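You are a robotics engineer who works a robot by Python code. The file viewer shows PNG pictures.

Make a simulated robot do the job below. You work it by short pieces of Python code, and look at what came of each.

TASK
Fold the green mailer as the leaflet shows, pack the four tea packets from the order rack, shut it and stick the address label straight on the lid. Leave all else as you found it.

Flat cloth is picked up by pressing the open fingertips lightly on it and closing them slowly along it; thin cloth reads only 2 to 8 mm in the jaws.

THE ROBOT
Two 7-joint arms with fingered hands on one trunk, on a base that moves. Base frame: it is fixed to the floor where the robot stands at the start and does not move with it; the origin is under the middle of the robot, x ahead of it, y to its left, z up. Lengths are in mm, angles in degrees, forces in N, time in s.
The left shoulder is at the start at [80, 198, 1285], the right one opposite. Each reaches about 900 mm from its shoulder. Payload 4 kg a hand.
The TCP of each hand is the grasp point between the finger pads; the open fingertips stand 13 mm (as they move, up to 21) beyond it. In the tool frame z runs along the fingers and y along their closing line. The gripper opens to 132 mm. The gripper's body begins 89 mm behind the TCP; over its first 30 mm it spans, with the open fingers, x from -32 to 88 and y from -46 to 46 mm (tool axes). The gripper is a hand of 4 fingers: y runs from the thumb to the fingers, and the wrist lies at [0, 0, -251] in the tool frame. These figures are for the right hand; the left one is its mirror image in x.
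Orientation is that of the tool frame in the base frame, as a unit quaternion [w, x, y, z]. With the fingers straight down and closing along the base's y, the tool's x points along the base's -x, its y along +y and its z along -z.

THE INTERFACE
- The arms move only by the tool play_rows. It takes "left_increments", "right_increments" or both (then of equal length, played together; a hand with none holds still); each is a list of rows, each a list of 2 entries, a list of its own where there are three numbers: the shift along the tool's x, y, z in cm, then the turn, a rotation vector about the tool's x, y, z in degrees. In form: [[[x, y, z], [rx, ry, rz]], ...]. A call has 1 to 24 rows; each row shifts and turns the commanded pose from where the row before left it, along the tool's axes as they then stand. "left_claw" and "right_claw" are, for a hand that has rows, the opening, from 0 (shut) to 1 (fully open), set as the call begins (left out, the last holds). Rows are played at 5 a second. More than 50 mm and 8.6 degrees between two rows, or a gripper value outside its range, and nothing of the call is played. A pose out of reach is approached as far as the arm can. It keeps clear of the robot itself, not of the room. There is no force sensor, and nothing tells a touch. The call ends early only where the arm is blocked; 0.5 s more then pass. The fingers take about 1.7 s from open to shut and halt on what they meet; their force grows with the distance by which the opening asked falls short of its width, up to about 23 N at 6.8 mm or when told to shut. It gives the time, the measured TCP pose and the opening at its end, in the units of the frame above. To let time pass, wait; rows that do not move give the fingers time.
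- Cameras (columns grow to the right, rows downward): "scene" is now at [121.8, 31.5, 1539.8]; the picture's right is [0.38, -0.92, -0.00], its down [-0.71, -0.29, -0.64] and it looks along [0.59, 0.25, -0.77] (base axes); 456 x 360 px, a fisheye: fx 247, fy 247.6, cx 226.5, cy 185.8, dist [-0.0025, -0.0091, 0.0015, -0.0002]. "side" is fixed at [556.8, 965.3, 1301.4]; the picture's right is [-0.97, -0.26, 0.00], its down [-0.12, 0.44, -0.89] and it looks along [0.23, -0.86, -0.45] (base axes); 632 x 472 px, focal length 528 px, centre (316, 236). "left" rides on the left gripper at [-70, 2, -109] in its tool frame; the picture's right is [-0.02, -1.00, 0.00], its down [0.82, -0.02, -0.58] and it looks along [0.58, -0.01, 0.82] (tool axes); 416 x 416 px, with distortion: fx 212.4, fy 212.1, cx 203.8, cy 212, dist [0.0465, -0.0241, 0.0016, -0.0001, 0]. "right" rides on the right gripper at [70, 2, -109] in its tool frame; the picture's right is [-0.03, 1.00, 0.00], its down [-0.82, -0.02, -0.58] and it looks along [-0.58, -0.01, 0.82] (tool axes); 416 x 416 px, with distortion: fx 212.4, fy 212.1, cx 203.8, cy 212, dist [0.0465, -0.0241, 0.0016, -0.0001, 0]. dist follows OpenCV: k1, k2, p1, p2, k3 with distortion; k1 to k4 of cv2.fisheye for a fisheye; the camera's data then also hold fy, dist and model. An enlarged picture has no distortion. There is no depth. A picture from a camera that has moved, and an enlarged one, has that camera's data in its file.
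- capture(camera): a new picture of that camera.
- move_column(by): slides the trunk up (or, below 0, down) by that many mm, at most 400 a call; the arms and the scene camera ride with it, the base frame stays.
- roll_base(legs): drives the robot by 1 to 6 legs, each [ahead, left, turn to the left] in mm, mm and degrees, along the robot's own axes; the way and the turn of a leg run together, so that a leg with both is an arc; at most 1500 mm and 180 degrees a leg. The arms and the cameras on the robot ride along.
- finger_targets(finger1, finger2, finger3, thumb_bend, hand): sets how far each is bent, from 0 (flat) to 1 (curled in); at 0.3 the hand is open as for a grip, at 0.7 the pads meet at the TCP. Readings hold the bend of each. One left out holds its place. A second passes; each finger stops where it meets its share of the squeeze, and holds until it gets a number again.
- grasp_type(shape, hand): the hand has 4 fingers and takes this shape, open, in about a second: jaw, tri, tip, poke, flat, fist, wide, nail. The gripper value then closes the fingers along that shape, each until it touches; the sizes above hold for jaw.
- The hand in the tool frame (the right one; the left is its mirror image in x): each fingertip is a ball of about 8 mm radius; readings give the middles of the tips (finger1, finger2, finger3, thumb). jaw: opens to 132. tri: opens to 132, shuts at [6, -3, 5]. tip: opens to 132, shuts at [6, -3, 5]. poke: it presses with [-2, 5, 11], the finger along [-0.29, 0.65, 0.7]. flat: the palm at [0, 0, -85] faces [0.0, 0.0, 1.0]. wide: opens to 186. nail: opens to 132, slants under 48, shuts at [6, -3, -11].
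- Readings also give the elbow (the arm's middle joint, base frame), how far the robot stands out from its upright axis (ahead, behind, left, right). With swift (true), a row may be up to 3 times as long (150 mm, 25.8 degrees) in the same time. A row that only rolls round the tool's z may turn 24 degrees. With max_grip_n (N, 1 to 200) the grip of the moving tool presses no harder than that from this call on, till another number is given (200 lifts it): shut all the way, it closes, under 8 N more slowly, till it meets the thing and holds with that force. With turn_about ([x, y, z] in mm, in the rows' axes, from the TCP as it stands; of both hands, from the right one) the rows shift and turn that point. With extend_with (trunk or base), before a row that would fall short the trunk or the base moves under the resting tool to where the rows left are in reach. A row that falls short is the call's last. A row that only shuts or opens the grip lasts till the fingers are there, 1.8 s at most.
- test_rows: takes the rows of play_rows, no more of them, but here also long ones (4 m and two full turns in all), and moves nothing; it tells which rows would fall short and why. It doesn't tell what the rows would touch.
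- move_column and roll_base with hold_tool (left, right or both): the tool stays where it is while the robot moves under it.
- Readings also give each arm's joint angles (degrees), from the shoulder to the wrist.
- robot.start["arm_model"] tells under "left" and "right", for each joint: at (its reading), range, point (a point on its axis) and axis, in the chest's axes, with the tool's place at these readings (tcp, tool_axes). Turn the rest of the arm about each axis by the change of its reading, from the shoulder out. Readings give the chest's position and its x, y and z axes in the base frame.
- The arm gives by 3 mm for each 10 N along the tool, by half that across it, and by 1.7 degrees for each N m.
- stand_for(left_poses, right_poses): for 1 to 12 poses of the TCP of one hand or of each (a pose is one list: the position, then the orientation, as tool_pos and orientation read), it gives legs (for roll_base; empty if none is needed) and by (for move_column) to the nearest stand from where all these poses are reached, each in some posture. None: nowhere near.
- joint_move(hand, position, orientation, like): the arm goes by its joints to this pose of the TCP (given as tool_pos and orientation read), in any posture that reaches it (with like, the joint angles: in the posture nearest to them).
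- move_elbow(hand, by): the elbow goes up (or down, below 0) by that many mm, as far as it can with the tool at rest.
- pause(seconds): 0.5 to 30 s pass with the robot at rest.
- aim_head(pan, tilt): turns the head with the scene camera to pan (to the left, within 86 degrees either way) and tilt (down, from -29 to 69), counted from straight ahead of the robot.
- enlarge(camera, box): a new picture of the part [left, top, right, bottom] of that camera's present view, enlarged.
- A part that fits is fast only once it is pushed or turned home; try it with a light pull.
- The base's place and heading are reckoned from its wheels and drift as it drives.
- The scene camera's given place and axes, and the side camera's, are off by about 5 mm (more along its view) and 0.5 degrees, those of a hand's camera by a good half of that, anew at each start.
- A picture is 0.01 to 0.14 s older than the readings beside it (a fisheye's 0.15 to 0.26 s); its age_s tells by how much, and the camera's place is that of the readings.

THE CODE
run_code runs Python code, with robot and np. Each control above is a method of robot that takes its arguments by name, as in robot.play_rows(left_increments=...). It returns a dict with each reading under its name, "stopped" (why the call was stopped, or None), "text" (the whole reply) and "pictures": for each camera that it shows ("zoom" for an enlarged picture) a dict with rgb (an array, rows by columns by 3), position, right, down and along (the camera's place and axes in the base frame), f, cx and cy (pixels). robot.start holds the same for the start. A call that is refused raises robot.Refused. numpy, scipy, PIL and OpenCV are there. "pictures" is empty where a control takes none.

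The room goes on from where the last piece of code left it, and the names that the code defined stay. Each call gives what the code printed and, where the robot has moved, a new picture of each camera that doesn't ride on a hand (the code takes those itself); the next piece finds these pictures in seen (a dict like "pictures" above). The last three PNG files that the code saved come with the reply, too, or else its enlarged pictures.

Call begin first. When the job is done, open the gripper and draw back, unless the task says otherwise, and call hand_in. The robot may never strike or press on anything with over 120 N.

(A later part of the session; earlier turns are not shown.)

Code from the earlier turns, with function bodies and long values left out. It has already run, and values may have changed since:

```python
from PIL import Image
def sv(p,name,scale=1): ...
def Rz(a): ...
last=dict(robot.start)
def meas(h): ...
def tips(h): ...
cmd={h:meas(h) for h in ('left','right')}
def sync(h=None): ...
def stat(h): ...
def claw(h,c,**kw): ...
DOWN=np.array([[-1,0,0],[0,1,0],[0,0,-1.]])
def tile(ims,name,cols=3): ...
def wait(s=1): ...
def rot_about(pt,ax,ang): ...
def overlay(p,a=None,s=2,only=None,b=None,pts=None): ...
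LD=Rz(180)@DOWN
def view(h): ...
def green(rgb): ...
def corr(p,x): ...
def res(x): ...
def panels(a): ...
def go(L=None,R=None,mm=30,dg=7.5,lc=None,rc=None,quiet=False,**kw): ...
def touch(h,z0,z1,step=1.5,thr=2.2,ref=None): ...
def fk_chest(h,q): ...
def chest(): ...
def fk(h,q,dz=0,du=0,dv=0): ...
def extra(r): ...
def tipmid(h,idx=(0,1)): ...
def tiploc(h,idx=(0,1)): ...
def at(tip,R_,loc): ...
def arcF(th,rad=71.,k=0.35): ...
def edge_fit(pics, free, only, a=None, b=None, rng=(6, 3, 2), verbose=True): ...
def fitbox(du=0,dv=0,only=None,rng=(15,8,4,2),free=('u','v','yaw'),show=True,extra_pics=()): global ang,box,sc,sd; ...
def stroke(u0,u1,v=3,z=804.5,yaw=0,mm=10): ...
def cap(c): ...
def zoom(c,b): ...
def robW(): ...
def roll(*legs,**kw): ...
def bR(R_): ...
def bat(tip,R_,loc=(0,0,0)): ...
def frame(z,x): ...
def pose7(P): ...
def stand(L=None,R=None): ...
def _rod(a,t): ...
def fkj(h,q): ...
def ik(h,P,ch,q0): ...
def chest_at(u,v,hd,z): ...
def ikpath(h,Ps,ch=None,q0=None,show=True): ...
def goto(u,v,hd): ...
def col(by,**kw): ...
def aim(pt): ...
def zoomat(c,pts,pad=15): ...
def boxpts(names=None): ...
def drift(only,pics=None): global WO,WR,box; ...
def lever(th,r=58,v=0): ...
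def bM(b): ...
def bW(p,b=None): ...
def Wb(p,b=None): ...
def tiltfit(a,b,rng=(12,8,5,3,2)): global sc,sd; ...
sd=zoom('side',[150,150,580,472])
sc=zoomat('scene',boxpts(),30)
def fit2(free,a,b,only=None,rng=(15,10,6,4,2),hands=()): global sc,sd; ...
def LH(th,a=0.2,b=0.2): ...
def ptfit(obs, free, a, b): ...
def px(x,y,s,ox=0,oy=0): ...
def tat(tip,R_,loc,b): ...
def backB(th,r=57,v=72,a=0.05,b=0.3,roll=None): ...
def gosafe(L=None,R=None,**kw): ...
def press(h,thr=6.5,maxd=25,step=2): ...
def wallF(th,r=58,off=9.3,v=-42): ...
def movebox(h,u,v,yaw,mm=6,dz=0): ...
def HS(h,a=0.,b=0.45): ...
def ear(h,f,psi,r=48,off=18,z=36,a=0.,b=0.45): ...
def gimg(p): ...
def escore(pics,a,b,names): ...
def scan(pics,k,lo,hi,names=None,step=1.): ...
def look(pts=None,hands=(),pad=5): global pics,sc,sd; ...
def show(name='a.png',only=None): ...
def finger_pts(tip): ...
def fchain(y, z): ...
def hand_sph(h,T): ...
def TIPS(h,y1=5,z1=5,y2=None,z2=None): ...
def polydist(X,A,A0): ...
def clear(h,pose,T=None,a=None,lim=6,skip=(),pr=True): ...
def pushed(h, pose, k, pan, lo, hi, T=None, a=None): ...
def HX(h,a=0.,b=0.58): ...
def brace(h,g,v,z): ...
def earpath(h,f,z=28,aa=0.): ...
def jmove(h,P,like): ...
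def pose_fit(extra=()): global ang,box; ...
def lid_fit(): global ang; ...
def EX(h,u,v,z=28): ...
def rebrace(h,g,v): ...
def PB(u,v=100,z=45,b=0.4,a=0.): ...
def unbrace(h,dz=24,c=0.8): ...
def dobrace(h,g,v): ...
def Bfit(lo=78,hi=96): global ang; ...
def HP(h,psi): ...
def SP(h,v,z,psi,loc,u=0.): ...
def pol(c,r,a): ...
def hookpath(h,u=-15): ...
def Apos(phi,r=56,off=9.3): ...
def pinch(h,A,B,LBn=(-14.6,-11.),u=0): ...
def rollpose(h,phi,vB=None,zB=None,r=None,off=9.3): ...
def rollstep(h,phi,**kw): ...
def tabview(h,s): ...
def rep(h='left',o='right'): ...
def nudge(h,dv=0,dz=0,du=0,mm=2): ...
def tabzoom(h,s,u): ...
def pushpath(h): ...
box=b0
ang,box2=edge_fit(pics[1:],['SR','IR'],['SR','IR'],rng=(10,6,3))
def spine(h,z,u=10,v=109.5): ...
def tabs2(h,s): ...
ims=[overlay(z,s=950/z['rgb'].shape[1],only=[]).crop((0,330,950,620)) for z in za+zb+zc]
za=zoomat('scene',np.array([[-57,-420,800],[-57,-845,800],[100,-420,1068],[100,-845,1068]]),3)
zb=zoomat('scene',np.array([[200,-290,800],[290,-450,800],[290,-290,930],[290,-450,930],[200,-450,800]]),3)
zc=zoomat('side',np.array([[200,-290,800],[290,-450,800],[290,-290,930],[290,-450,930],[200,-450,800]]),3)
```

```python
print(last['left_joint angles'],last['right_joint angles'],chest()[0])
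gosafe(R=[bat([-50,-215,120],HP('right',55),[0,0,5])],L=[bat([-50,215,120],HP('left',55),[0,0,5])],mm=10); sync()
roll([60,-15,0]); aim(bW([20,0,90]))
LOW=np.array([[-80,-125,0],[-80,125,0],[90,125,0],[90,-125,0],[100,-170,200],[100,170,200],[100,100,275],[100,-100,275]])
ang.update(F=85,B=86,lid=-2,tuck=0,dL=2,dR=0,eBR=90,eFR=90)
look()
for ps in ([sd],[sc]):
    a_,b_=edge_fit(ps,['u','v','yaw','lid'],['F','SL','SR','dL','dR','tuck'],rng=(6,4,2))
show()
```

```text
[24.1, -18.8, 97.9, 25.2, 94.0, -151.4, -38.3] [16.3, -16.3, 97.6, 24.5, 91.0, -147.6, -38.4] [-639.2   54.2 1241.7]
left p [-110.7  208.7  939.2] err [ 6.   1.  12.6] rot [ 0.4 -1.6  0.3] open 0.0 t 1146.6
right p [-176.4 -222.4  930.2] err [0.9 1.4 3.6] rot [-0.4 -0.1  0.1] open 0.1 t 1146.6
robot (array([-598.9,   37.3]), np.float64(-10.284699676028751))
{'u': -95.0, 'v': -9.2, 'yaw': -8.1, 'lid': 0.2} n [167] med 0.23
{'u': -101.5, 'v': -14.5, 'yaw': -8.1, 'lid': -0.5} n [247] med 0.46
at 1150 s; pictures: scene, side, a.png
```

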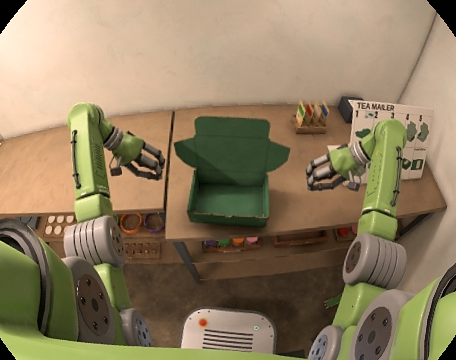

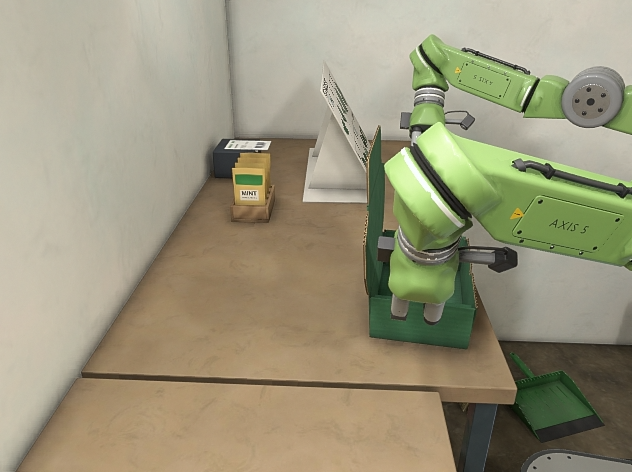

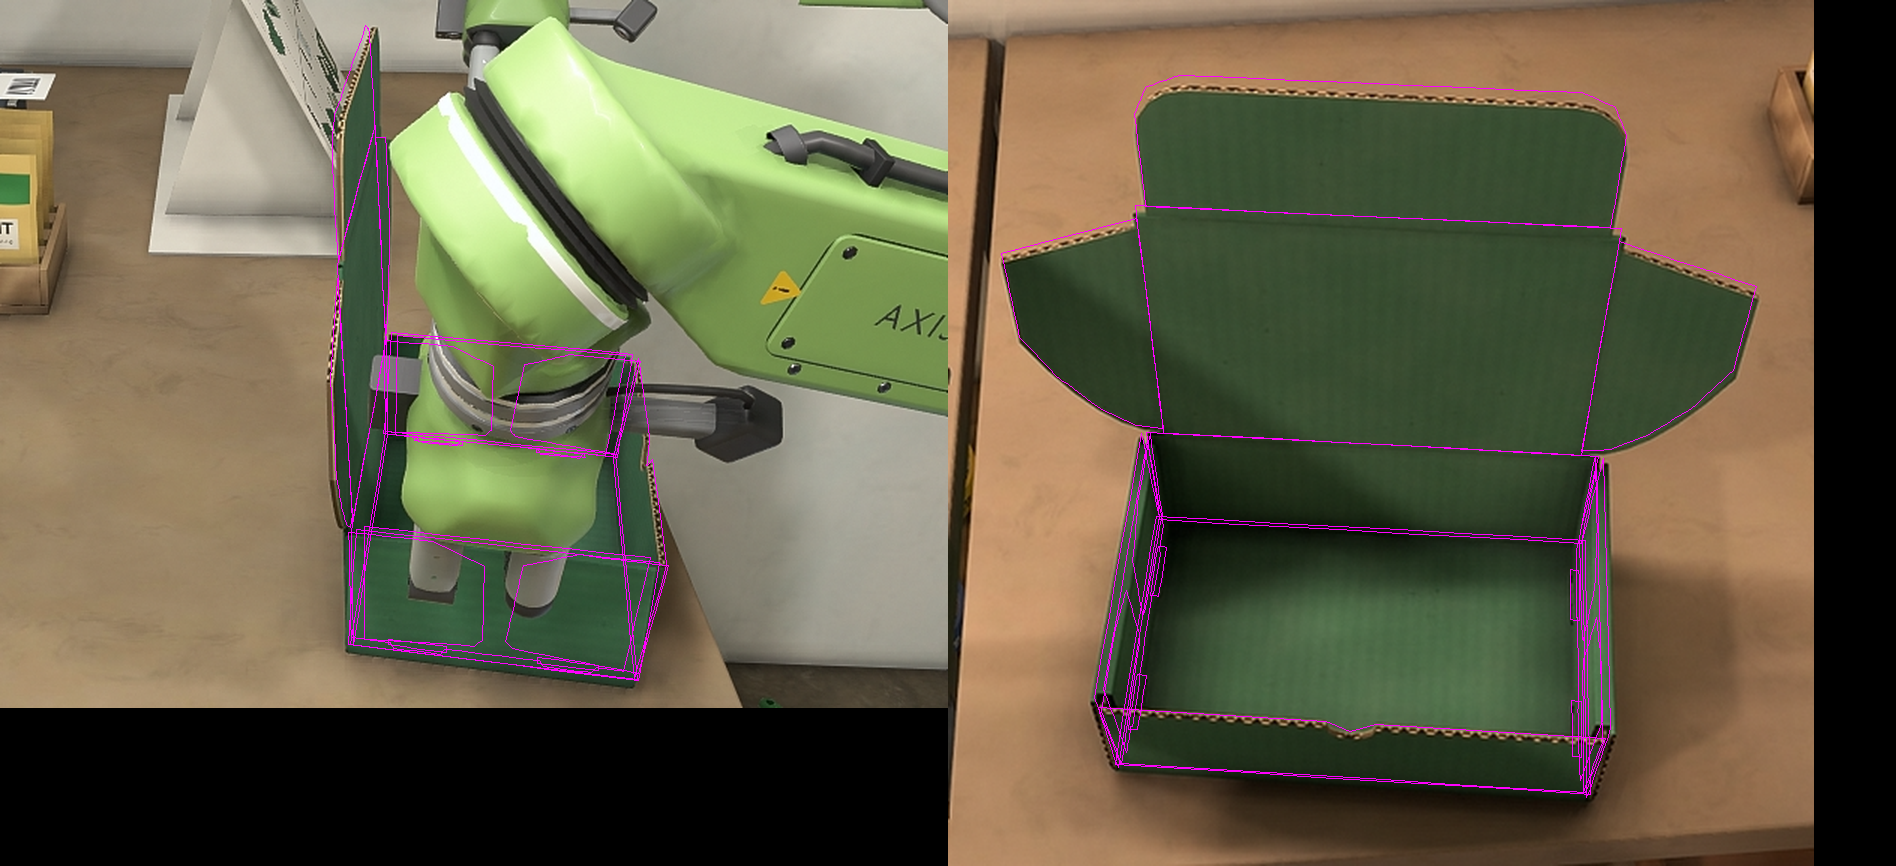

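```python
box.update(u=-99.5,v=-15,yaw=-8.1); ang.update(lid=-0.5)
col(70,hold_tool='both'); aim(bW([20,0,90]))
def braceU(h,u,v,z,g=0): return bat([u,v,z],Rz(g)@(LD if h=='left' else DOWN),[0,0,5])
def flapP(h,th,fing_='f',r=50,z=155,b=0.58,off=9.3):
    s=1 if h=='left' else -1; hu=74.9+(z-70)*np.tan(np.radians(90-ang['B']-ang['lid'])); t=np.radians(th)
    p=np.array([hu,103.3])+r*np.array([-np.sin(t),np.cos(t)])+off*np.array([np.cos(t),np.sin(t)])
    return bat([p[0]+(18 if fing_=='f' else -18),s*p[1],z],HX(h,0,b),[0,0,5])
def flappath(h): return [flapP(h,t) for t in (0,12,24,36,48,60,70)]+[flapP(h,t,'r') for t in (66,78,90,102,114,124)]
T0=TIPS('left')
for P in flappath('left'):
    o=pushed('left',P,'dL','dL',-5,150,T0); print(o[:3],end=''); clear('left',P,T0,{**ang,'dL':o[0]+1},lim=8,skip=('dL',))
clear('right',braceU('right',25,-10,8),TIPS('right',66,5),lim=12)
st=[bat([60,225,160],HX('left'),[0,0,5]),bat([122,205,155],HX('left'),[0,0,5]),bat([122,153,155],HX('left'),[0,0,5])]
ikpath('left',st+flappath('left')[::3]); ikpath('right',[braceU('right',10,-10,100),braceU('right',25,-10,8)])
```

```text
chest [-584.4   29.2 1244. ]
(np.float64(7.0), 'f1mid', array([ 81., 153., 186.]))  
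(np.float64(18.0), 'f1mid', array([ 71., 150., 182.]))  
(np.float64(30.0), 'f1mid', array([ 61., 146., 182.]))  
(np.float64(42.0), 'f1mid', array([ 52., 141., 182.]))  
(np.float64(53.0), 'f1mid', array([ 45., 134., 182.]))  
(np.float64(65.0), 'f1mid', array([ 39., 125., 182.]))  
(np.float64(74.0), 'f1mid', array([ 35., 118., 182.]))  
(np.float64(70.0), 'f2mid', array([ 36., 121., 182.]))  
(np.float64(81.0), 'f2mid', array([ 33., 112., 181.]))  
(np.float64(92.0), 'f2mid', array([ 32., 101., 181.]))  
(np.float64(104.0), 'f2distTIP', array([ 33.,  90., 159.]))  
(np.float64(115.0), 'f2distTIP', array([ 36.,  81., 159.]))  
(np.float64(124.0), 'f2distTIP', array([ 40.,  73., 159.]))  
  base -0.0 f1distTIP [ 7. 56. -1.] [-0.  0. -1.]; lid 3.2 block [ 81. -10. 120.] [ 1.   0.  -0.1]; table 2.5 f1distTIP 
[  33.   26.   61.    4.  126. -159.  -36.] e 0.1 J3 [-417.  239. 1092.] J4 [-260.  303. 1120.] J6 [  23.  419. 1091.]
[  28.   44.   33.   14.  117. -147.  -44.] e 0.1 J3 [-374.  247. 1122.] J4 [-210.  298. 1119.] J6 [  81.  390. 1086.]
[  23.   34.   42.   18.  115. -143.  -41.] e 0.1 J3 [-393.  232. 1104.] J4 [-225.  270. 1099.] J6 [  74.  339. 1086.]
[  24.   30.   47.   18.  117. -145.  -39.] e 0.4 J3 [-405.  230. 1097.] J4 [-238.  270. 1094.] J6 [  61.  341. 1087.]
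[  24.   18.   59.   20.  121. -149.  -34.] e 0.0 J3 [-435.  224. 1083.] J4 [-268.  266. 1082.] J6 [  30.  341. 1086.]
[  23.    9.   68.   23.  122. -149.  -32.] e 0.0 J3 [-461.  217. 1077.] J4 [-294.  255. 1072.] J6 [   5.  325. 1086.]
[  23.   -7.   80.   28.  124. -151.  -28.] e 0.0 J3 [-504.  207. 1076.] J4 [-337.  245. 1062.] J6 [ -39.  314. 1086.]
[  20.   -8.   78.   33.  120. -145.  -29.] e 0.0 J3 [-509.  207. 1077.] J4 [-341.  235. 1053.] J6 [ -40.  284. 1086.]
[ -28.    6.   79.   23.   53. -139.  -11.] e 0.1 J3 [-539. -172. 1076.] J4 [-377. -119. 1097.] J6 [ -91.  -26. 1159.]
[ -28.    9.   61.   30.   43. -124.  -22.] e 0.4 J3 [-532. -170. 1077.] J4 [-370. -119. 1052.] J6 [ -77.  -29. 1067.]
at 1154 s; pictures: scene, side
```

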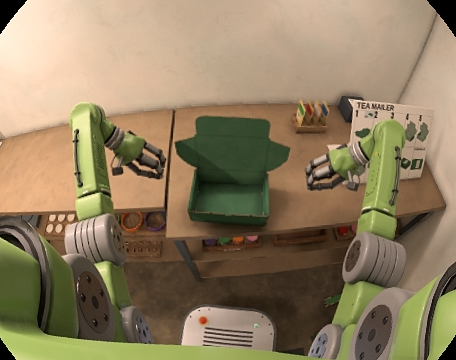

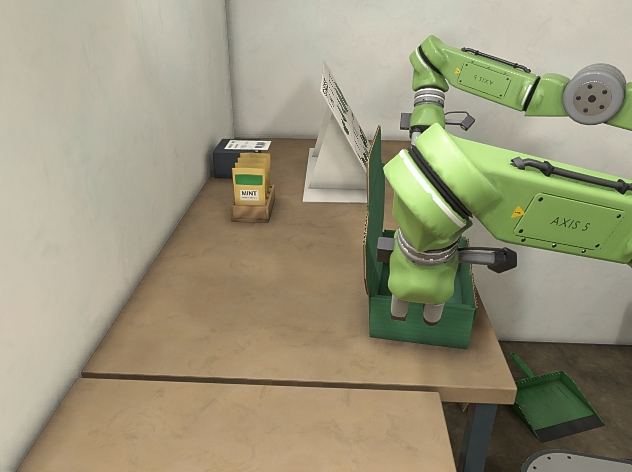

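```python
col(65); aim(bW([20,0,90])); print(last['left_joint angles'],last['right_joint angles'])
claw('right',0.5)
gosafe(R=[bat([-20,-110,130],HP('right',80),[0,0,5]),braceU('right',5,-10,110),braceU('right',5,-10,25)],mm=15); sync('right')
go(R=[braceU('right',24,-10,18)],rc=0.88,mm=6); wait(1); sync('right')
go(R=[braceU('right',24,-10,13)],quiet=True); press('right',8); print(Wb(tips('right')))
def flapP(h,th,fing_='f',r=50,z=148,b=0.58,off=9.3):
    s=1 if h=='left' else -1; hu=74.9+(z-70)*np.tan(np.radians(90-ang['B']-ang['lid'])); t=np.radians(th)
    p=np.array([hu,103.3])+r*np.array([-np.sin(t),np.cos(t)])+off*np.array([np.cos(t),np.sin(t)])
    return bat([p[0]+(18 if fing_=='f' else -18),s*p[1],z],HX(h,0,b),[0,0,5])
def flapin(h):
    s=1 if h=='left' else -1
    return [bat([60,s*215,155],HX(h),[0,0,5]),bat([121,s*200,150],HX(h),[0,0,5]),bat([121,s*153,148],HX(h),[0,0,5])]
gosafe(L=flapin('left'),mm=15); sync('left'); print(Wb(tips('left')))
look(); show()
```

```text
chest [-582.3   29.8 1305.5]
[25.3, -10.1, 96.3, 20.3, 99.8, -152.4, -36.5] [17.3, -7.4, 95.7, 15.6, 93.8, -145.9, -40.3]
right p [-96.1 -25.  832.2] err [-0.2  0.6 -0.3] rot [-0.3 -0.2  0. ] open 65.5 t 1163.5
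right p [-74.9 -28.8 827.5] err [ 2.2 -0.5  2. ] rot [ 0.1 -0.  -0.1] open 116.4 t 1164.7
[(818.5, -0.9), (816.5, -0.2), (814.5, 1.3), (812.5, 3.5), (810.5, 5.4), (808.5, 7.4), (806.5, 9.5)]
[[  5.8  57.    8.9]
 [ 41.   58.8   8.3]
 [ 41.4 -75.6   8.7]
 [  6.2 -73.9   9. ]]
left p [ 42.1 123.8 953.5] err [-0.4  0.1  0.5] rot [-0.2 -0.  -0.3] open 0.0 t 1173.7
[[102.4 150.2 152.9]
 [138.5 151.4 153.5]
 [138.4 155.8 144.3]
 [101.4 155.1 145.6]]
at 1174 s; pictures: scene, side, a.png
```

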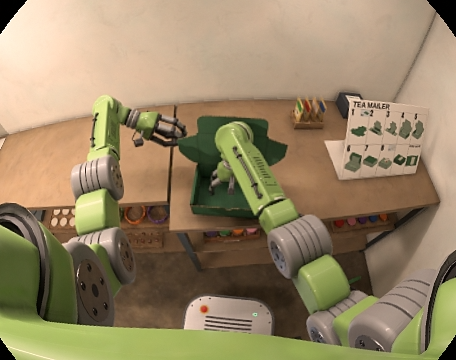

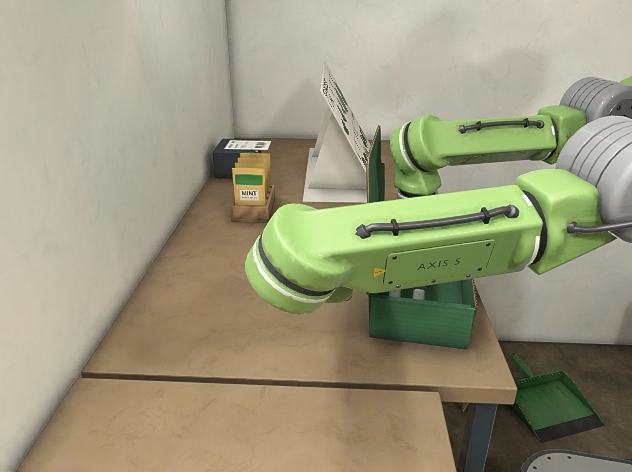

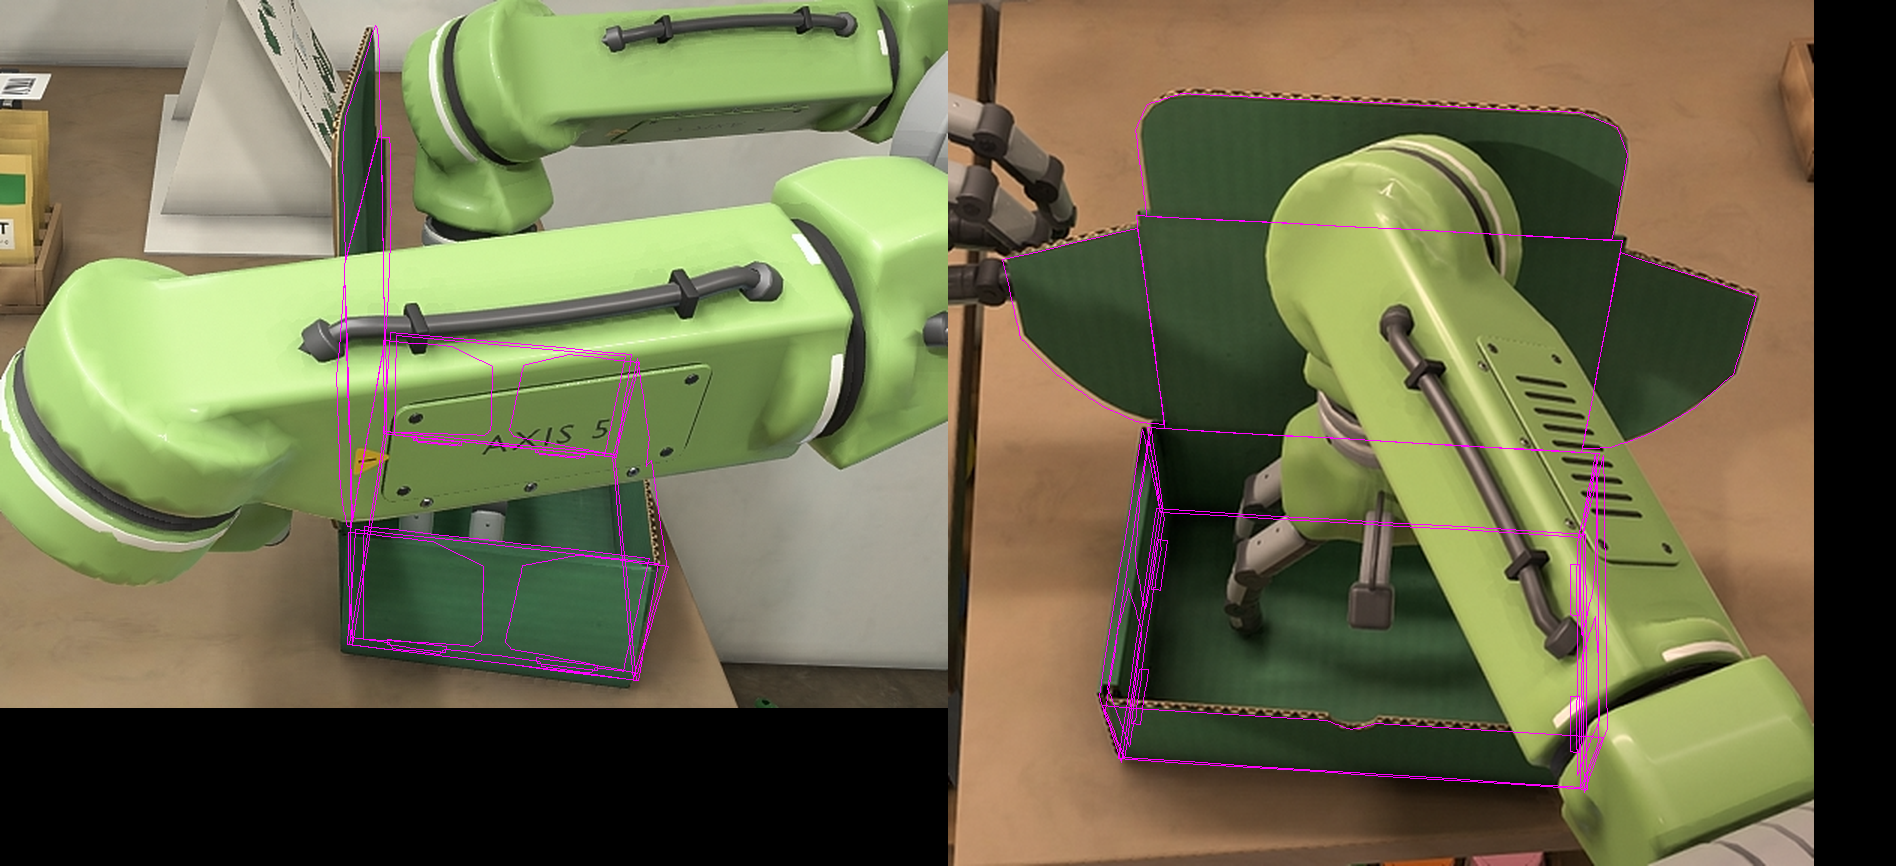

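```python
FP=flappath('left')
gosafe(L=FP[:7],mm=4); wait(0.5); stat('right')
ang.update(dL=72); look(hands=['left','right']); show(only=['dL','lid','tuck','F'])
```

```text
left p [-24.4 111.3 950.4] err [ 1.6  2.  -2.6] rot [ 0.  -0.3  0.3] open 0.0 t 1178.6
right p [-75.5 -27.4 816.7] err [ 1.6  0.9 10.2] rot [ 0.1 -0.1  0.1] open 116.1 t 1179.1
at 1179 s; pictures: scene, side, a.png
```

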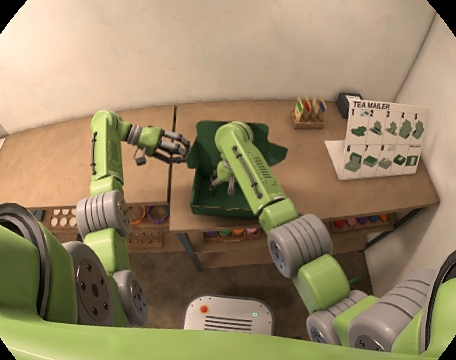

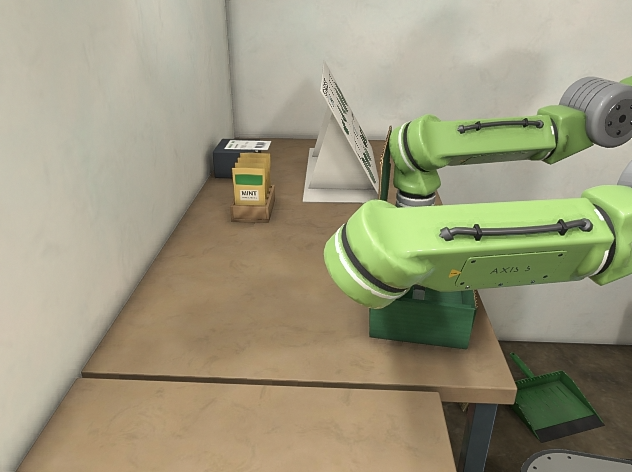

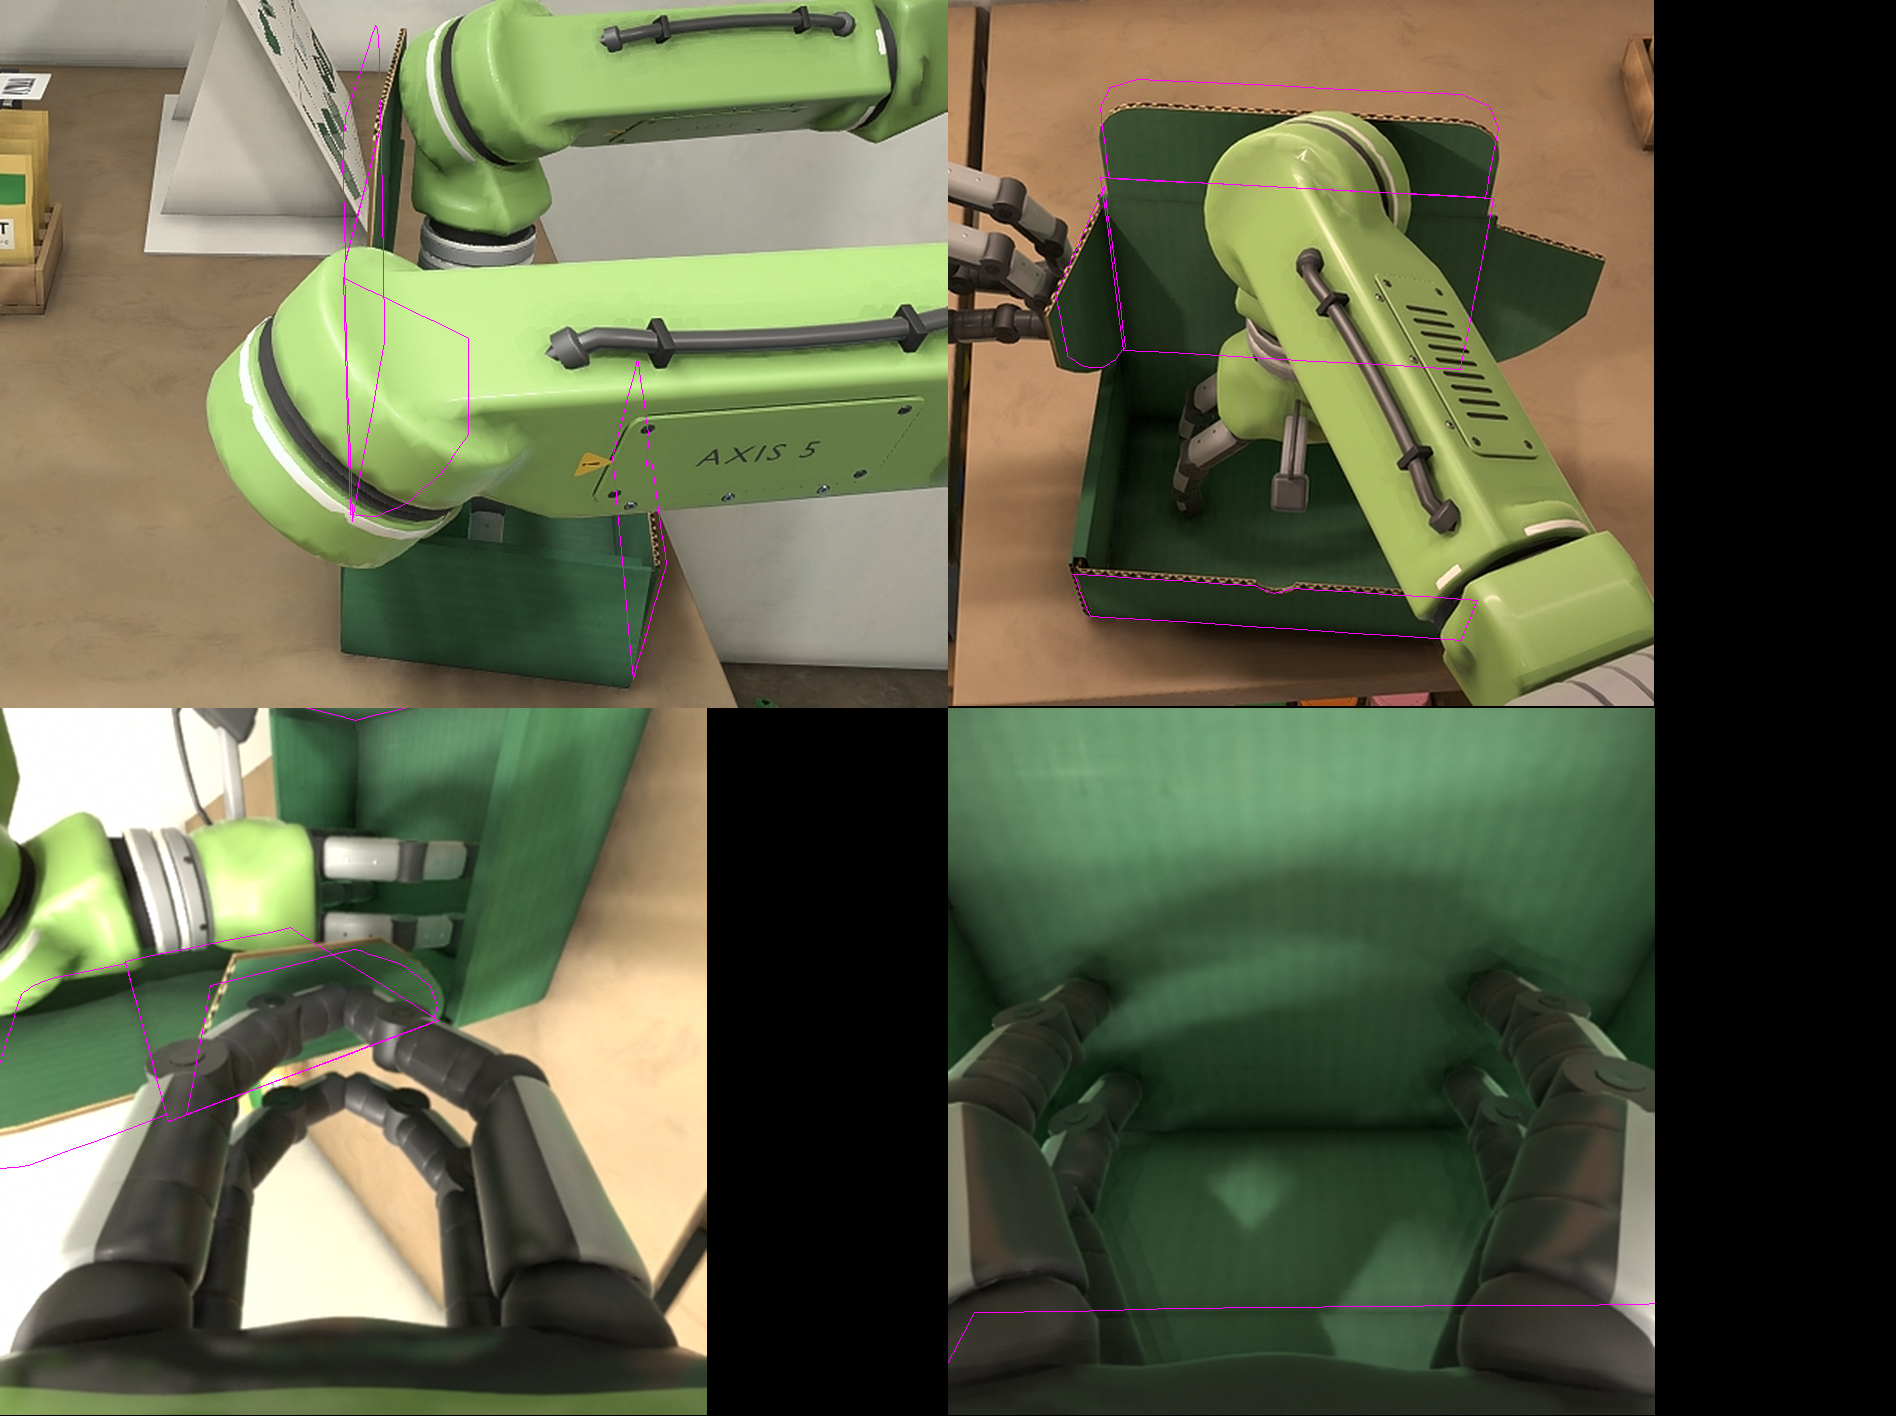

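```python
gosafe(L=[flapP('left',66,'r',50),flapP('left',78,'r',49),flapP('left',90,'r',47),flapP('left',104,'r',45)],mm=4); wait(0.5); stat('right')
look(hands=['left'])
def lidscan(): 
    scan(pics[1:2],'lid',-12,14,names=['tuck'])
lidscan(); scan(pics[1:],'dL',80,130); show(only=['dL','lid','tuck','F'])
```

```text
left p [-64.1  89.1 950.7] err [ 3.6  1.8 -2.3] rot [ 0.  -0.2  0.4] open 0.0 t 1182.9
right p [-75.4 -27.1 816.7] err [ 1.8  1.2 10.2] rot [-0.1 -0.3  0. ] open 116.4 t 1183.4
lid 3.0 score 19.4 median 1.5
dL 93.1 score 4.4 median 2.1
at 1183 s; pictures: scene, side, a.png
```

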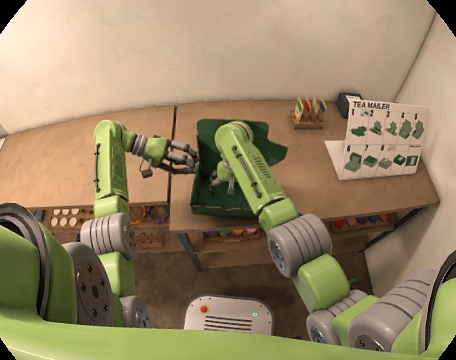

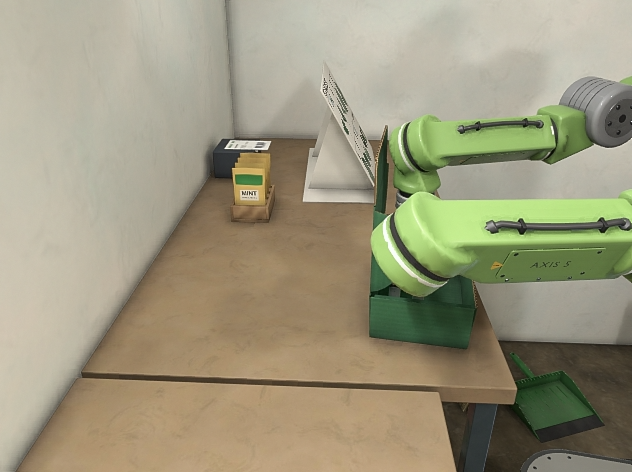

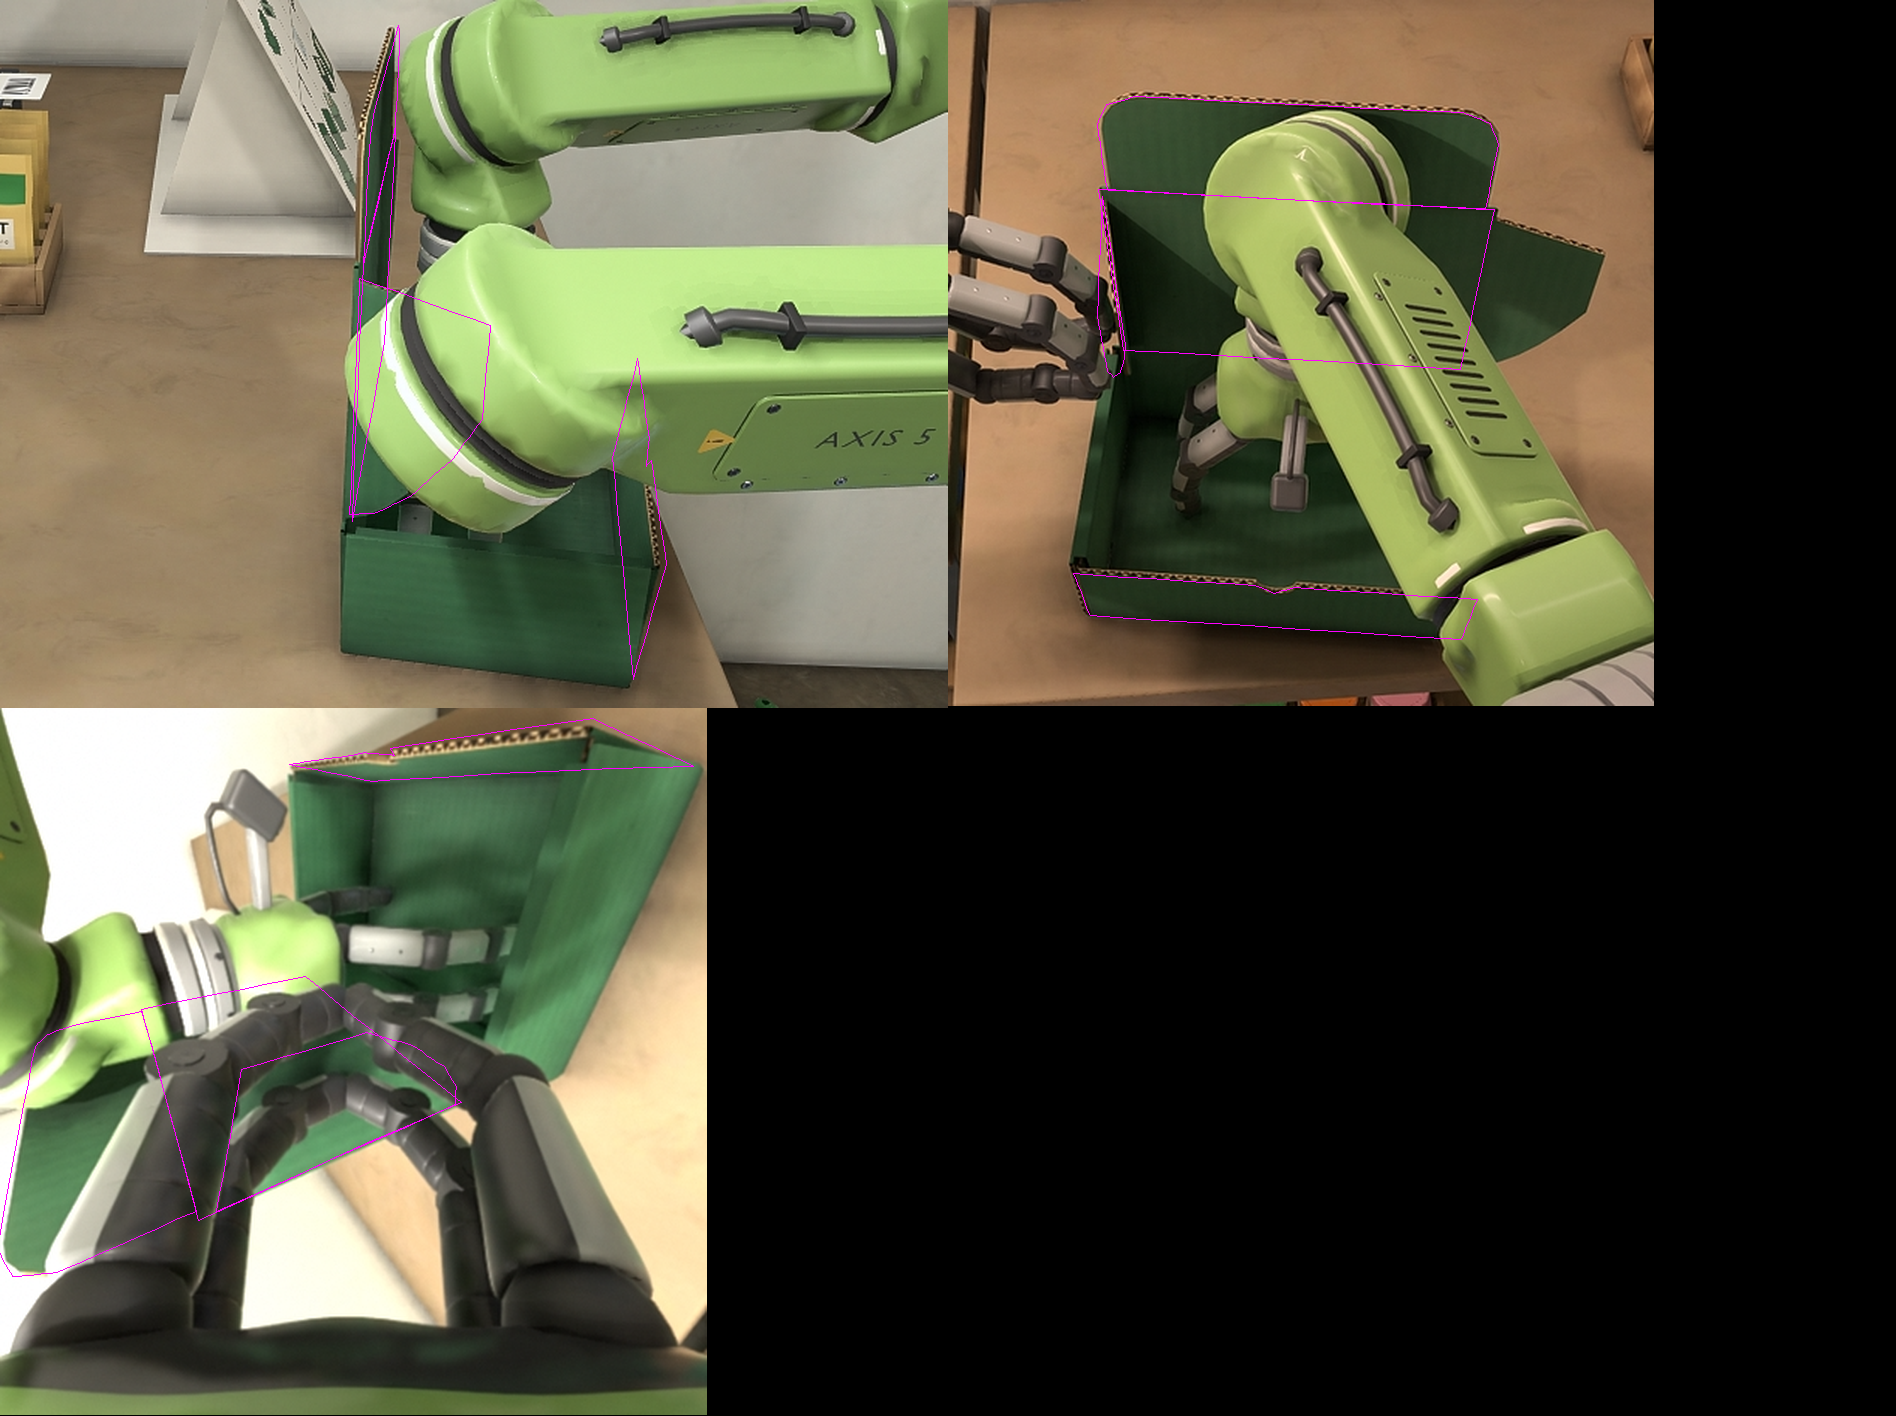

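```python
ang['lid']=-0.5
gosafe(L=[flapP('left',116,'r',45),flapP('left',128,'r',46)],mm=3); wait(0.5)
look(hands=['left']); lidscan(); scan(pics[1:2],'dL',100,140); show('b.png',only=['dL','lid','tuck','F']); ang['lid']=-0.5
go(L=[flapP('left',104,'r',45),flapP('left',80,'r',48),bat([0,190,150],HX('left'),[0,0,5]),bat([-40,215,130],HP('left',45),[0,0,5])],mm=8)
look(hands=['left']); lidscan(); scan(pics[1:],'dL',60,120); show(only=['dL','lid','tuck','F'])
```

```text
left p [-65.4  67.6 950.8] err [ 1.1 -0.2 -2.2] rot [-0.1 -0.2  0.4] open 0.0 t 1185.5
lid -0.6 score 20.1 median 2.5
dL 127.7 score 7.7 median 0.4
left p [-106.4  207.6  934.1] err [ 1.9  0.6 -1.9] rot [-0.1 -0.1  0.3] open 0.0 t 1191.1
lid -1.5 score 20.9 median 3.1
dL 88.0 score 8.5 median 1.0
at 1191 s; pictures: scene, side, b.png, a.png
```

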